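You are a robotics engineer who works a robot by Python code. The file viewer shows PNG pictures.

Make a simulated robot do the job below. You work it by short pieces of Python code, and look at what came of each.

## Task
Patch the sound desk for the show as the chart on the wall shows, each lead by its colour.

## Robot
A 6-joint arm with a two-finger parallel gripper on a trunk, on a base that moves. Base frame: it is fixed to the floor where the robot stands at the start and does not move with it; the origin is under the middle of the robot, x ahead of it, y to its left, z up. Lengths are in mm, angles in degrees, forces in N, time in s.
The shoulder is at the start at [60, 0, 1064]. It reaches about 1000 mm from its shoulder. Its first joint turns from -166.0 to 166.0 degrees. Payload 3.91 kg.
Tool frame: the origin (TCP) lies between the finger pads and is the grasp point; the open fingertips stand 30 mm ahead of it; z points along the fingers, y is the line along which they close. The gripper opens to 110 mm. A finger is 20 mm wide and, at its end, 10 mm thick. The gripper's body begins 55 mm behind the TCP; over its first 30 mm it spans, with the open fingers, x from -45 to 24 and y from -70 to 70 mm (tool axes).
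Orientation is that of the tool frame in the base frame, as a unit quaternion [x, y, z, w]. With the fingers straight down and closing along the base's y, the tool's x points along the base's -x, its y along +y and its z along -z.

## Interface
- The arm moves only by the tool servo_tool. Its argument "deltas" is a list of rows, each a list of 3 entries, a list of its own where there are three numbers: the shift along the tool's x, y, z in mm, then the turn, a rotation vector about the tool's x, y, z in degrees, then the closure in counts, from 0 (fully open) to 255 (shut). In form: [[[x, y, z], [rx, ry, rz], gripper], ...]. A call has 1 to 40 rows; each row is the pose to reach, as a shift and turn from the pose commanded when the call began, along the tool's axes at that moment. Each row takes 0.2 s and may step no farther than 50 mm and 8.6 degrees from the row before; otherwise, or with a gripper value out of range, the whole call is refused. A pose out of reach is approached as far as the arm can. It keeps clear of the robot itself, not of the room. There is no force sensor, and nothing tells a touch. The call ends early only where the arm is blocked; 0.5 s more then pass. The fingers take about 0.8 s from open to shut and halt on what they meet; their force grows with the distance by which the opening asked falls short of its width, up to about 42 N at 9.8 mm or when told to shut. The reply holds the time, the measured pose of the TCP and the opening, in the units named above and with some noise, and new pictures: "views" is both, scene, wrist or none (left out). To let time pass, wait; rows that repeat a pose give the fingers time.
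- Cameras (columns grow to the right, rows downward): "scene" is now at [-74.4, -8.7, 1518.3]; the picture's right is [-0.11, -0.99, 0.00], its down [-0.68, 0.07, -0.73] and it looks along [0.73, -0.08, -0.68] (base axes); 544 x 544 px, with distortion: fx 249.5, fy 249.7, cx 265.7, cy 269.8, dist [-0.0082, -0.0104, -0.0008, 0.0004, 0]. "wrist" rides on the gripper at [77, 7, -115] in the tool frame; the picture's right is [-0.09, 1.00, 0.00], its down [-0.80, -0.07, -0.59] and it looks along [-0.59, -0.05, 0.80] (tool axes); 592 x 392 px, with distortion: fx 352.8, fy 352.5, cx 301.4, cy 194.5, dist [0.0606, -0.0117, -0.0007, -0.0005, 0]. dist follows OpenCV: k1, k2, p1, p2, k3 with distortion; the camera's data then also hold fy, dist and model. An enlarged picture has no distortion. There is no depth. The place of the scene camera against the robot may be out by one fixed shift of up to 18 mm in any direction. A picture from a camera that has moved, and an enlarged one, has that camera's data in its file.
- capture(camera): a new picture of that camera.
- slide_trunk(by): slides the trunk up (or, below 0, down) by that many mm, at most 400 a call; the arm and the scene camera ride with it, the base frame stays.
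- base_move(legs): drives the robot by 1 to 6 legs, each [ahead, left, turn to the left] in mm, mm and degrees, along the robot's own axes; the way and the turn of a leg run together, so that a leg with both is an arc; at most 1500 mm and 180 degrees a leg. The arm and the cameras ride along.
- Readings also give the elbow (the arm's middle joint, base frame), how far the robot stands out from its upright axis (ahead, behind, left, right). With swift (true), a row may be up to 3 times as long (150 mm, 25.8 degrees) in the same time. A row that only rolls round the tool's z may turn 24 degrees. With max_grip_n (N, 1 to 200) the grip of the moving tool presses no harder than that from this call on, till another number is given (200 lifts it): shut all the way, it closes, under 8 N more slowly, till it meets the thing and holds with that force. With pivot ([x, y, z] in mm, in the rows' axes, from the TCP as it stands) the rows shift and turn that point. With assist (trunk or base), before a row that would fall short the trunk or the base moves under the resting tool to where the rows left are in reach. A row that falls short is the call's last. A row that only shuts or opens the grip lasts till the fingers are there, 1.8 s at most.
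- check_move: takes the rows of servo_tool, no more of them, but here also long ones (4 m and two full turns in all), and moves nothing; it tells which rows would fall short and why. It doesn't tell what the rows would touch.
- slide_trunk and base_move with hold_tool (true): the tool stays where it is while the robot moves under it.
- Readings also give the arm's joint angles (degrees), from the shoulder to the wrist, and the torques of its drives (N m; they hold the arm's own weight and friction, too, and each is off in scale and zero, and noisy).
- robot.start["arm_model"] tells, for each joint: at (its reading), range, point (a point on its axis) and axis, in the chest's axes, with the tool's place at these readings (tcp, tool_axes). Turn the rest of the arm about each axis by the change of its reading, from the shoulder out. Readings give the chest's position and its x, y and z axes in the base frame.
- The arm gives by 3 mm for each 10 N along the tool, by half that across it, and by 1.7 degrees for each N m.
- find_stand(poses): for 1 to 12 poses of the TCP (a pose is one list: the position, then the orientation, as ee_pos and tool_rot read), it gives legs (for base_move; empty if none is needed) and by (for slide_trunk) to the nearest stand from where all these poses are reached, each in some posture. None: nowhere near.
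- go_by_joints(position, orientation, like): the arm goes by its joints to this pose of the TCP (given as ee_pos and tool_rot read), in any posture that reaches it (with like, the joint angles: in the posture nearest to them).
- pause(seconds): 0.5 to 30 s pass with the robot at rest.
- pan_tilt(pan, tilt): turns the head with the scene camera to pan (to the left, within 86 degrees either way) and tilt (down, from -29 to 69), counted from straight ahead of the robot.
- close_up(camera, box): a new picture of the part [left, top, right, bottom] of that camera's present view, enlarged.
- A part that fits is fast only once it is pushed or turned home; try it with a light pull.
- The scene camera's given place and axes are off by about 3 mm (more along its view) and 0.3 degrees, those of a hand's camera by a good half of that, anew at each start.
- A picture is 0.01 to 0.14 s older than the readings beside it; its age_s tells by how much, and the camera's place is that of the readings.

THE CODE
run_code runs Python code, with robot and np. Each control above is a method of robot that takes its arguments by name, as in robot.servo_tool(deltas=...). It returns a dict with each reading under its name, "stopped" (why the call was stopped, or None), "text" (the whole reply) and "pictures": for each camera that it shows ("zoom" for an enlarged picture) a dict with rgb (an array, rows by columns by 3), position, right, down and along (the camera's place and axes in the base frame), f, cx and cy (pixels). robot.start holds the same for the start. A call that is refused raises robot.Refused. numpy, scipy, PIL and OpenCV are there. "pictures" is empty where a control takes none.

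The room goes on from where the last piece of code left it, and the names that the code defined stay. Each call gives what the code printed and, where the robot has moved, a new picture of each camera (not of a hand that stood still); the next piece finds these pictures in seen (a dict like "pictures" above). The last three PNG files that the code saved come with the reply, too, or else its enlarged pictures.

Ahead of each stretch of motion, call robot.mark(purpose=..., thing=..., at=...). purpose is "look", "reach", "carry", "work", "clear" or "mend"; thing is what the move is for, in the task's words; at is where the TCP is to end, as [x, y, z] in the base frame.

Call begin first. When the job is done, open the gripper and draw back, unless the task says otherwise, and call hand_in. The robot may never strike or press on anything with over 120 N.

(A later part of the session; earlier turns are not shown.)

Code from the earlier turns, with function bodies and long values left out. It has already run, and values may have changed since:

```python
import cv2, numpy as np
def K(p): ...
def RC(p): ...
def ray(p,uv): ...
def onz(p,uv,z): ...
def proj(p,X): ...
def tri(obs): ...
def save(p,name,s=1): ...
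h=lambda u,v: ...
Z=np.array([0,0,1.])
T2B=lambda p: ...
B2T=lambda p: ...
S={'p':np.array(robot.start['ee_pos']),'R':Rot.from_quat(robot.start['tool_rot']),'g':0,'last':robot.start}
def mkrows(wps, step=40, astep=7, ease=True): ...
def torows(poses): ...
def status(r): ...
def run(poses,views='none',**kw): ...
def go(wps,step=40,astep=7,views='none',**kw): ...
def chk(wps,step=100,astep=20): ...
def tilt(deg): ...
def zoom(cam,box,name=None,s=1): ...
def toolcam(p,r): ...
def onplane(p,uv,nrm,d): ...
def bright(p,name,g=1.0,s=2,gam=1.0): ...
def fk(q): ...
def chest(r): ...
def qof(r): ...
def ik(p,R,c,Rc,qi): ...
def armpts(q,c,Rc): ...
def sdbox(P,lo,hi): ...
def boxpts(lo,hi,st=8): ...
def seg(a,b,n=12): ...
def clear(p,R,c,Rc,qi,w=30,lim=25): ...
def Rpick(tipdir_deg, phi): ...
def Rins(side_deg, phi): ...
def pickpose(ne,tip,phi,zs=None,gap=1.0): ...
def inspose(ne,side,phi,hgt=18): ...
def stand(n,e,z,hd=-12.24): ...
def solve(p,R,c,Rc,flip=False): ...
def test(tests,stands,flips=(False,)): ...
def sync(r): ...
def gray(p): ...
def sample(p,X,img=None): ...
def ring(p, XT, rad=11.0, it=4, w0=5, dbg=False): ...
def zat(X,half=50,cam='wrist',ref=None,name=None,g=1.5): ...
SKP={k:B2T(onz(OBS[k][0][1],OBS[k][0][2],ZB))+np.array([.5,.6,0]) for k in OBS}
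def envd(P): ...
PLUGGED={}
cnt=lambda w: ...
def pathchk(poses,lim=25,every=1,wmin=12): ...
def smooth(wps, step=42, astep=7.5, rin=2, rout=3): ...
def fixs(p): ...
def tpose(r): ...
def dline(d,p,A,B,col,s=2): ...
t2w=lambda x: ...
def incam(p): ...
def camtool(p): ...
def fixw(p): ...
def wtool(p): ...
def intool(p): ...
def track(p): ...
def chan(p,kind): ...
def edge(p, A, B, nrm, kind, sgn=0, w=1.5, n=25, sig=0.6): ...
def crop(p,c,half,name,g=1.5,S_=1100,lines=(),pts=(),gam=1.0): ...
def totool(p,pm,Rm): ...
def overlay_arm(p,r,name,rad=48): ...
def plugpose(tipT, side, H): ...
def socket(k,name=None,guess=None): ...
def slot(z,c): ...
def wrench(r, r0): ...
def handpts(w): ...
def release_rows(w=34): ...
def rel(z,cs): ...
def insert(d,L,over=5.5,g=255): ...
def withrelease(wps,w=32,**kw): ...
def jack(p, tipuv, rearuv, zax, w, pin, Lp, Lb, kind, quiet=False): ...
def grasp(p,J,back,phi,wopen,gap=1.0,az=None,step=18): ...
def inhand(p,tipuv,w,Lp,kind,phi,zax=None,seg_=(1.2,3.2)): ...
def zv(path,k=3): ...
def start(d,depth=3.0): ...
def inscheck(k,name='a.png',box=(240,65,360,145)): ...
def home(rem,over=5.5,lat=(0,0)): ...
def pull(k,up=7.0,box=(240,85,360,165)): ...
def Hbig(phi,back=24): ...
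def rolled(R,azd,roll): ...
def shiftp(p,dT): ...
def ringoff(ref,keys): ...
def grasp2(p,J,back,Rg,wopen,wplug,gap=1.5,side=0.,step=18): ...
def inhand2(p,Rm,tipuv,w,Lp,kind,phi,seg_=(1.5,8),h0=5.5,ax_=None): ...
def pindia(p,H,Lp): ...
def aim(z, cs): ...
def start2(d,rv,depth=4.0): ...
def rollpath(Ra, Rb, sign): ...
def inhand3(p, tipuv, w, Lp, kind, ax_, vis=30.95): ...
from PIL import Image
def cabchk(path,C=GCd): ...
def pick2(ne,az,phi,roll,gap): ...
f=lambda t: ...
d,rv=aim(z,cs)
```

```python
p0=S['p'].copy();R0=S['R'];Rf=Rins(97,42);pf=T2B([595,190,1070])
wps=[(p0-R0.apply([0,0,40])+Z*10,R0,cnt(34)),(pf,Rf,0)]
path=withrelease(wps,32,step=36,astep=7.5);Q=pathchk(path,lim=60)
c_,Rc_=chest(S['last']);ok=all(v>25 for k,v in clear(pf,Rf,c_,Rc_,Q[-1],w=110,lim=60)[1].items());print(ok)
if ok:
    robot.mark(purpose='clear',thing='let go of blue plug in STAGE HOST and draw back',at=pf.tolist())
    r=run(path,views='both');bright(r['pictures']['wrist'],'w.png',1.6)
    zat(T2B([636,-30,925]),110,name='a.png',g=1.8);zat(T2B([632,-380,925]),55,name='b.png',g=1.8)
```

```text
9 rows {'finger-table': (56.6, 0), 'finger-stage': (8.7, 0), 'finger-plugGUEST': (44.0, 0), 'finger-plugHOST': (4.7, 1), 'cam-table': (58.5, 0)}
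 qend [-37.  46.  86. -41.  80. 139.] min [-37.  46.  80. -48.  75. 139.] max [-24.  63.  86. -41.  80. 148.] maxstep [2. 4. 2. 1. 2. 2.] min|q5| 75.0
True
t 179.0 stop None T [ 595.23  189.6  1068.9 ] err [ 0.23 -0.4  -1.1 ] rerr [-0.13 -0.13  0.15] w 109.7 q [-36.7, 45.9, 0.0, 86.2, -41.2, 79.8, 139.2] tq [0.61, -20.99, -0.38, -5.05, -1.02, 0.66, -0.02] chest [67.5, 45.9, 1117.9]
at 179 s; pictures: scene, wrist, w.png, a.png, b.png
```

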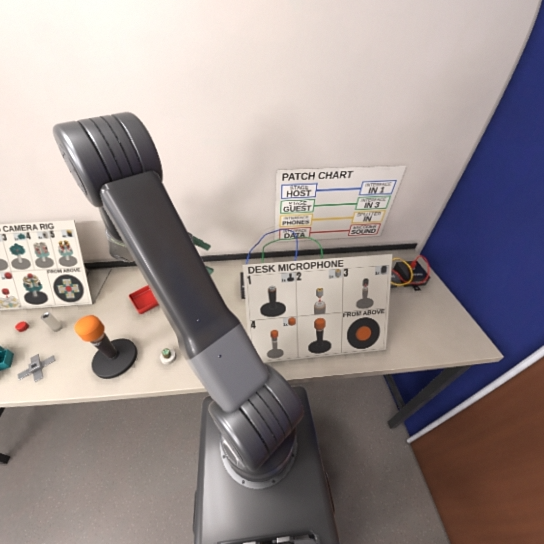

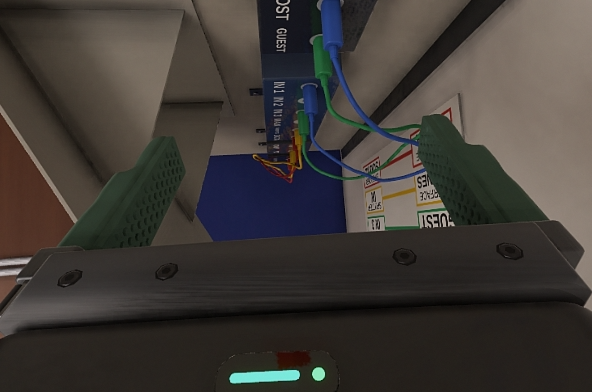

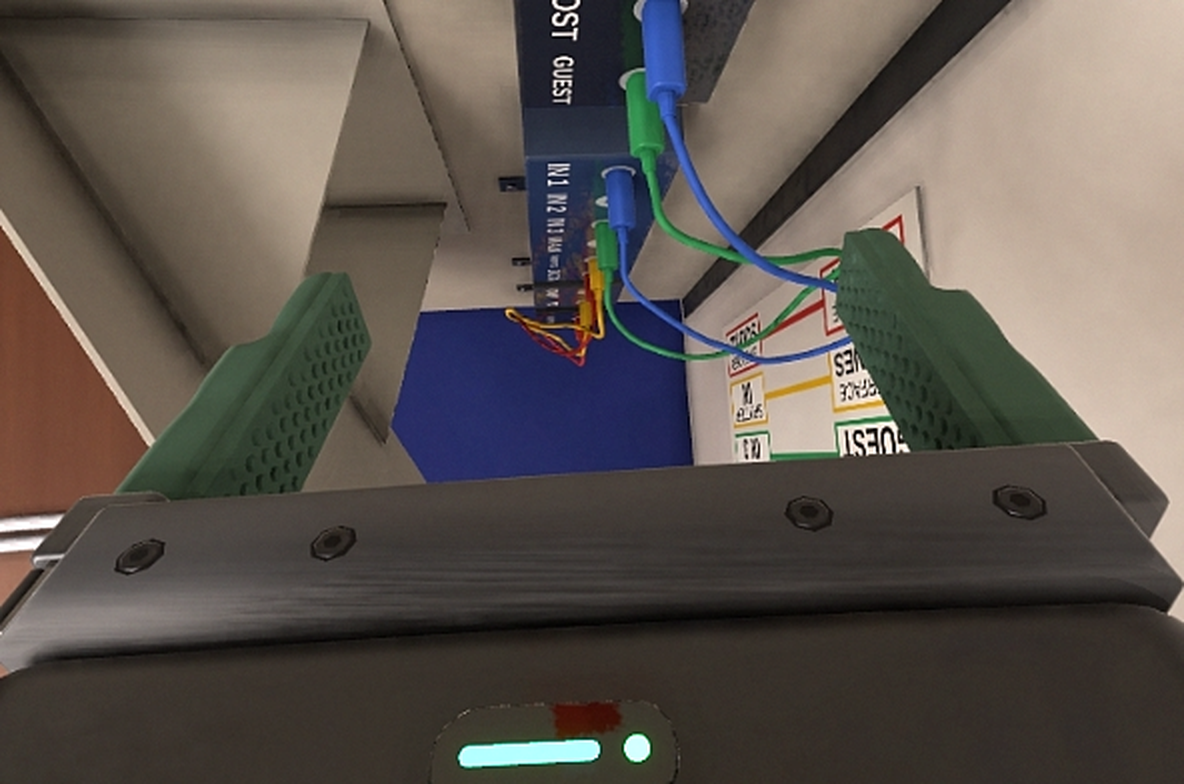

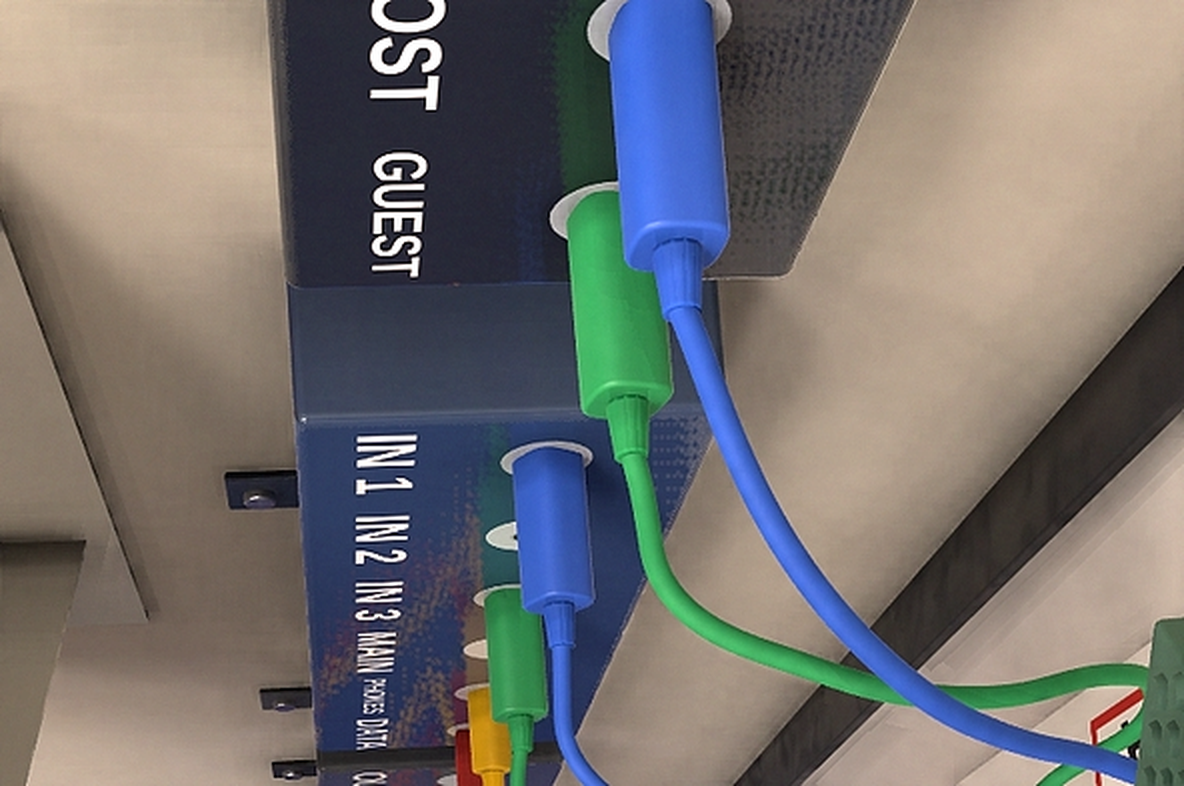

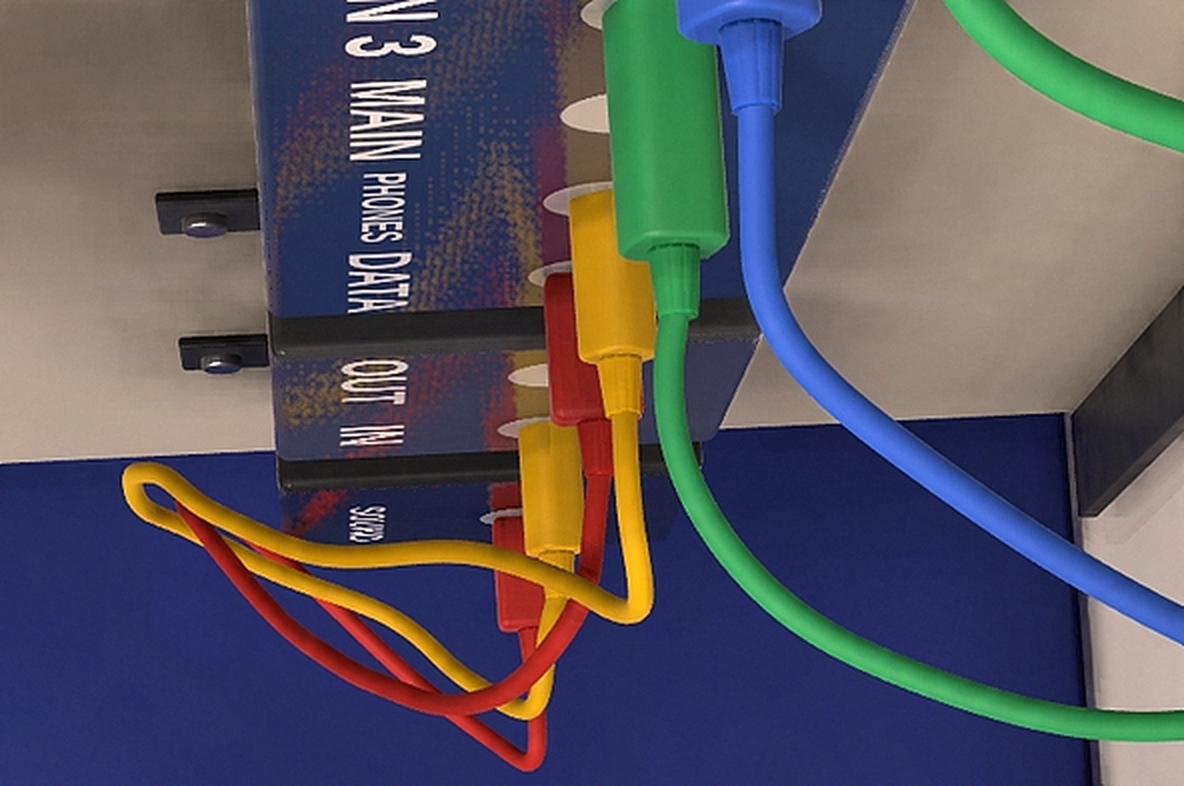

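```python
zoom('scene',[265,158,445,300],'a.png',2)
sc=robot.capture(camera='scene')['pictures']['scene'];s0=robot.start['pictures']['scene']
Image.fromarray(np.hstack([s0['rgb'],sc['rgb']])).resize((1632,816),Image.LANCZOS).save('s.png')
```

```text
at 179 s; pictures: a.png, s.png
```

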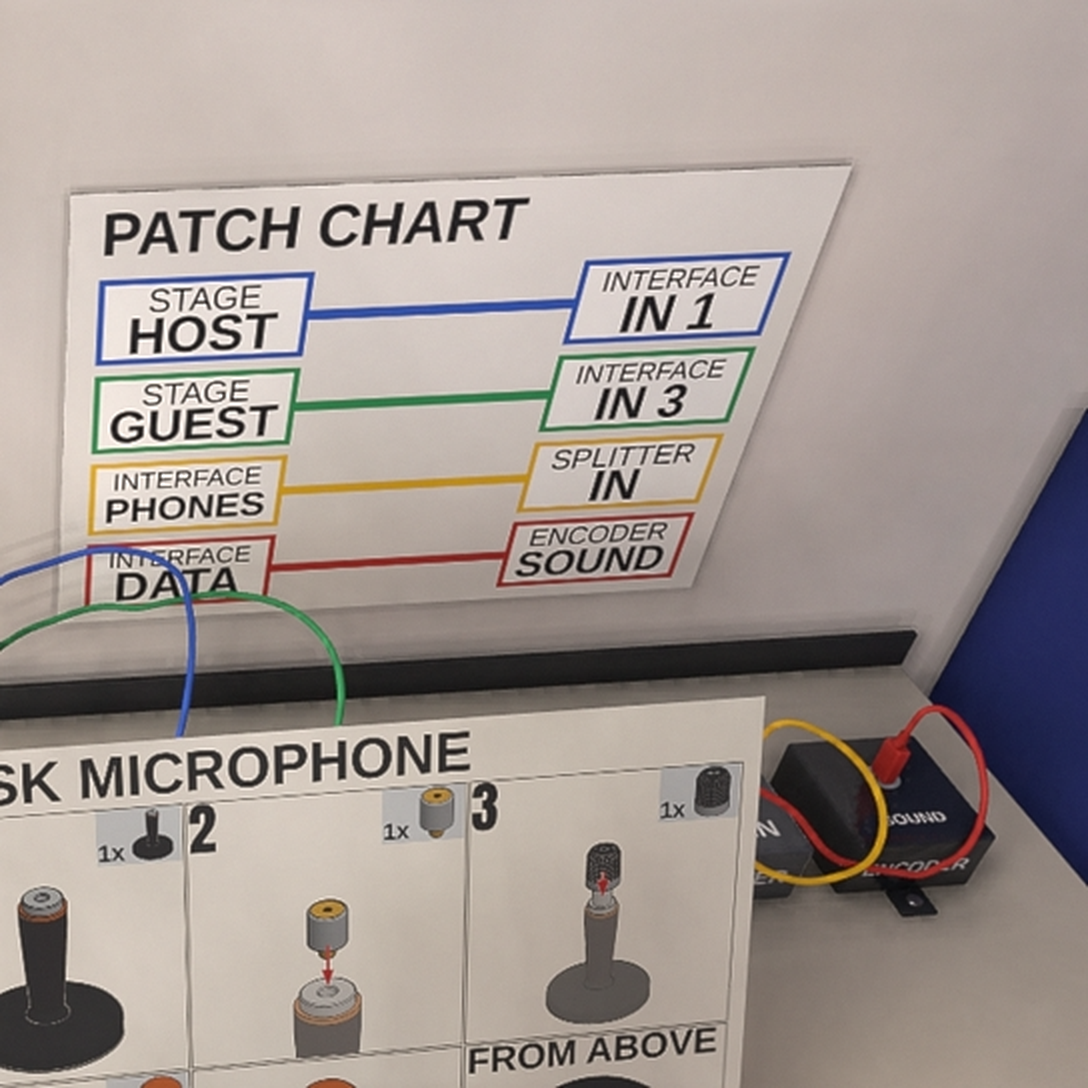

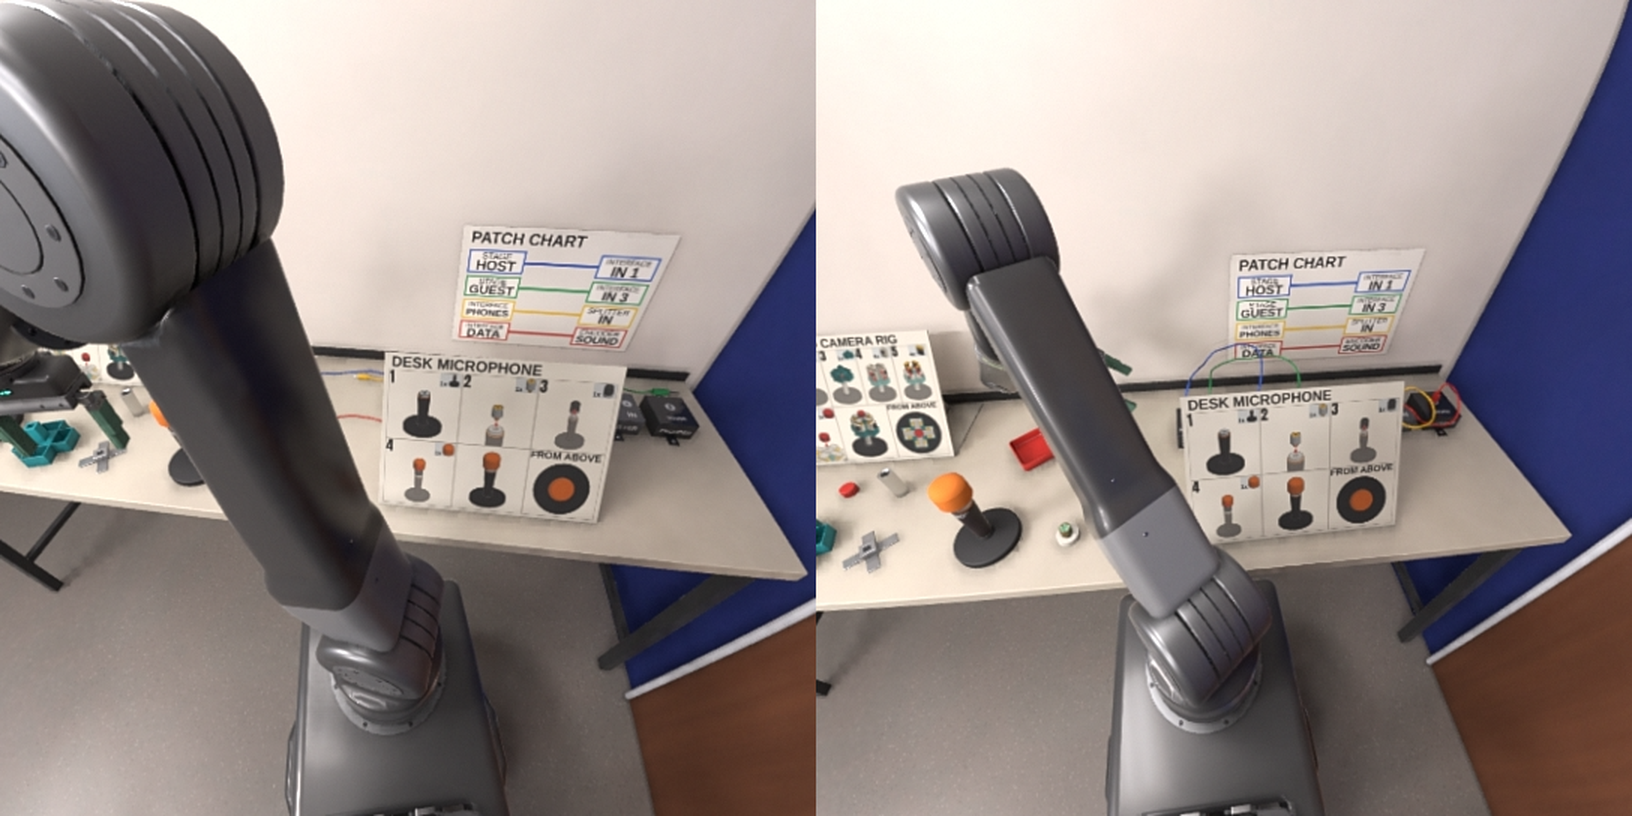

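Request:
hand_in()

```text
Handed in.
```

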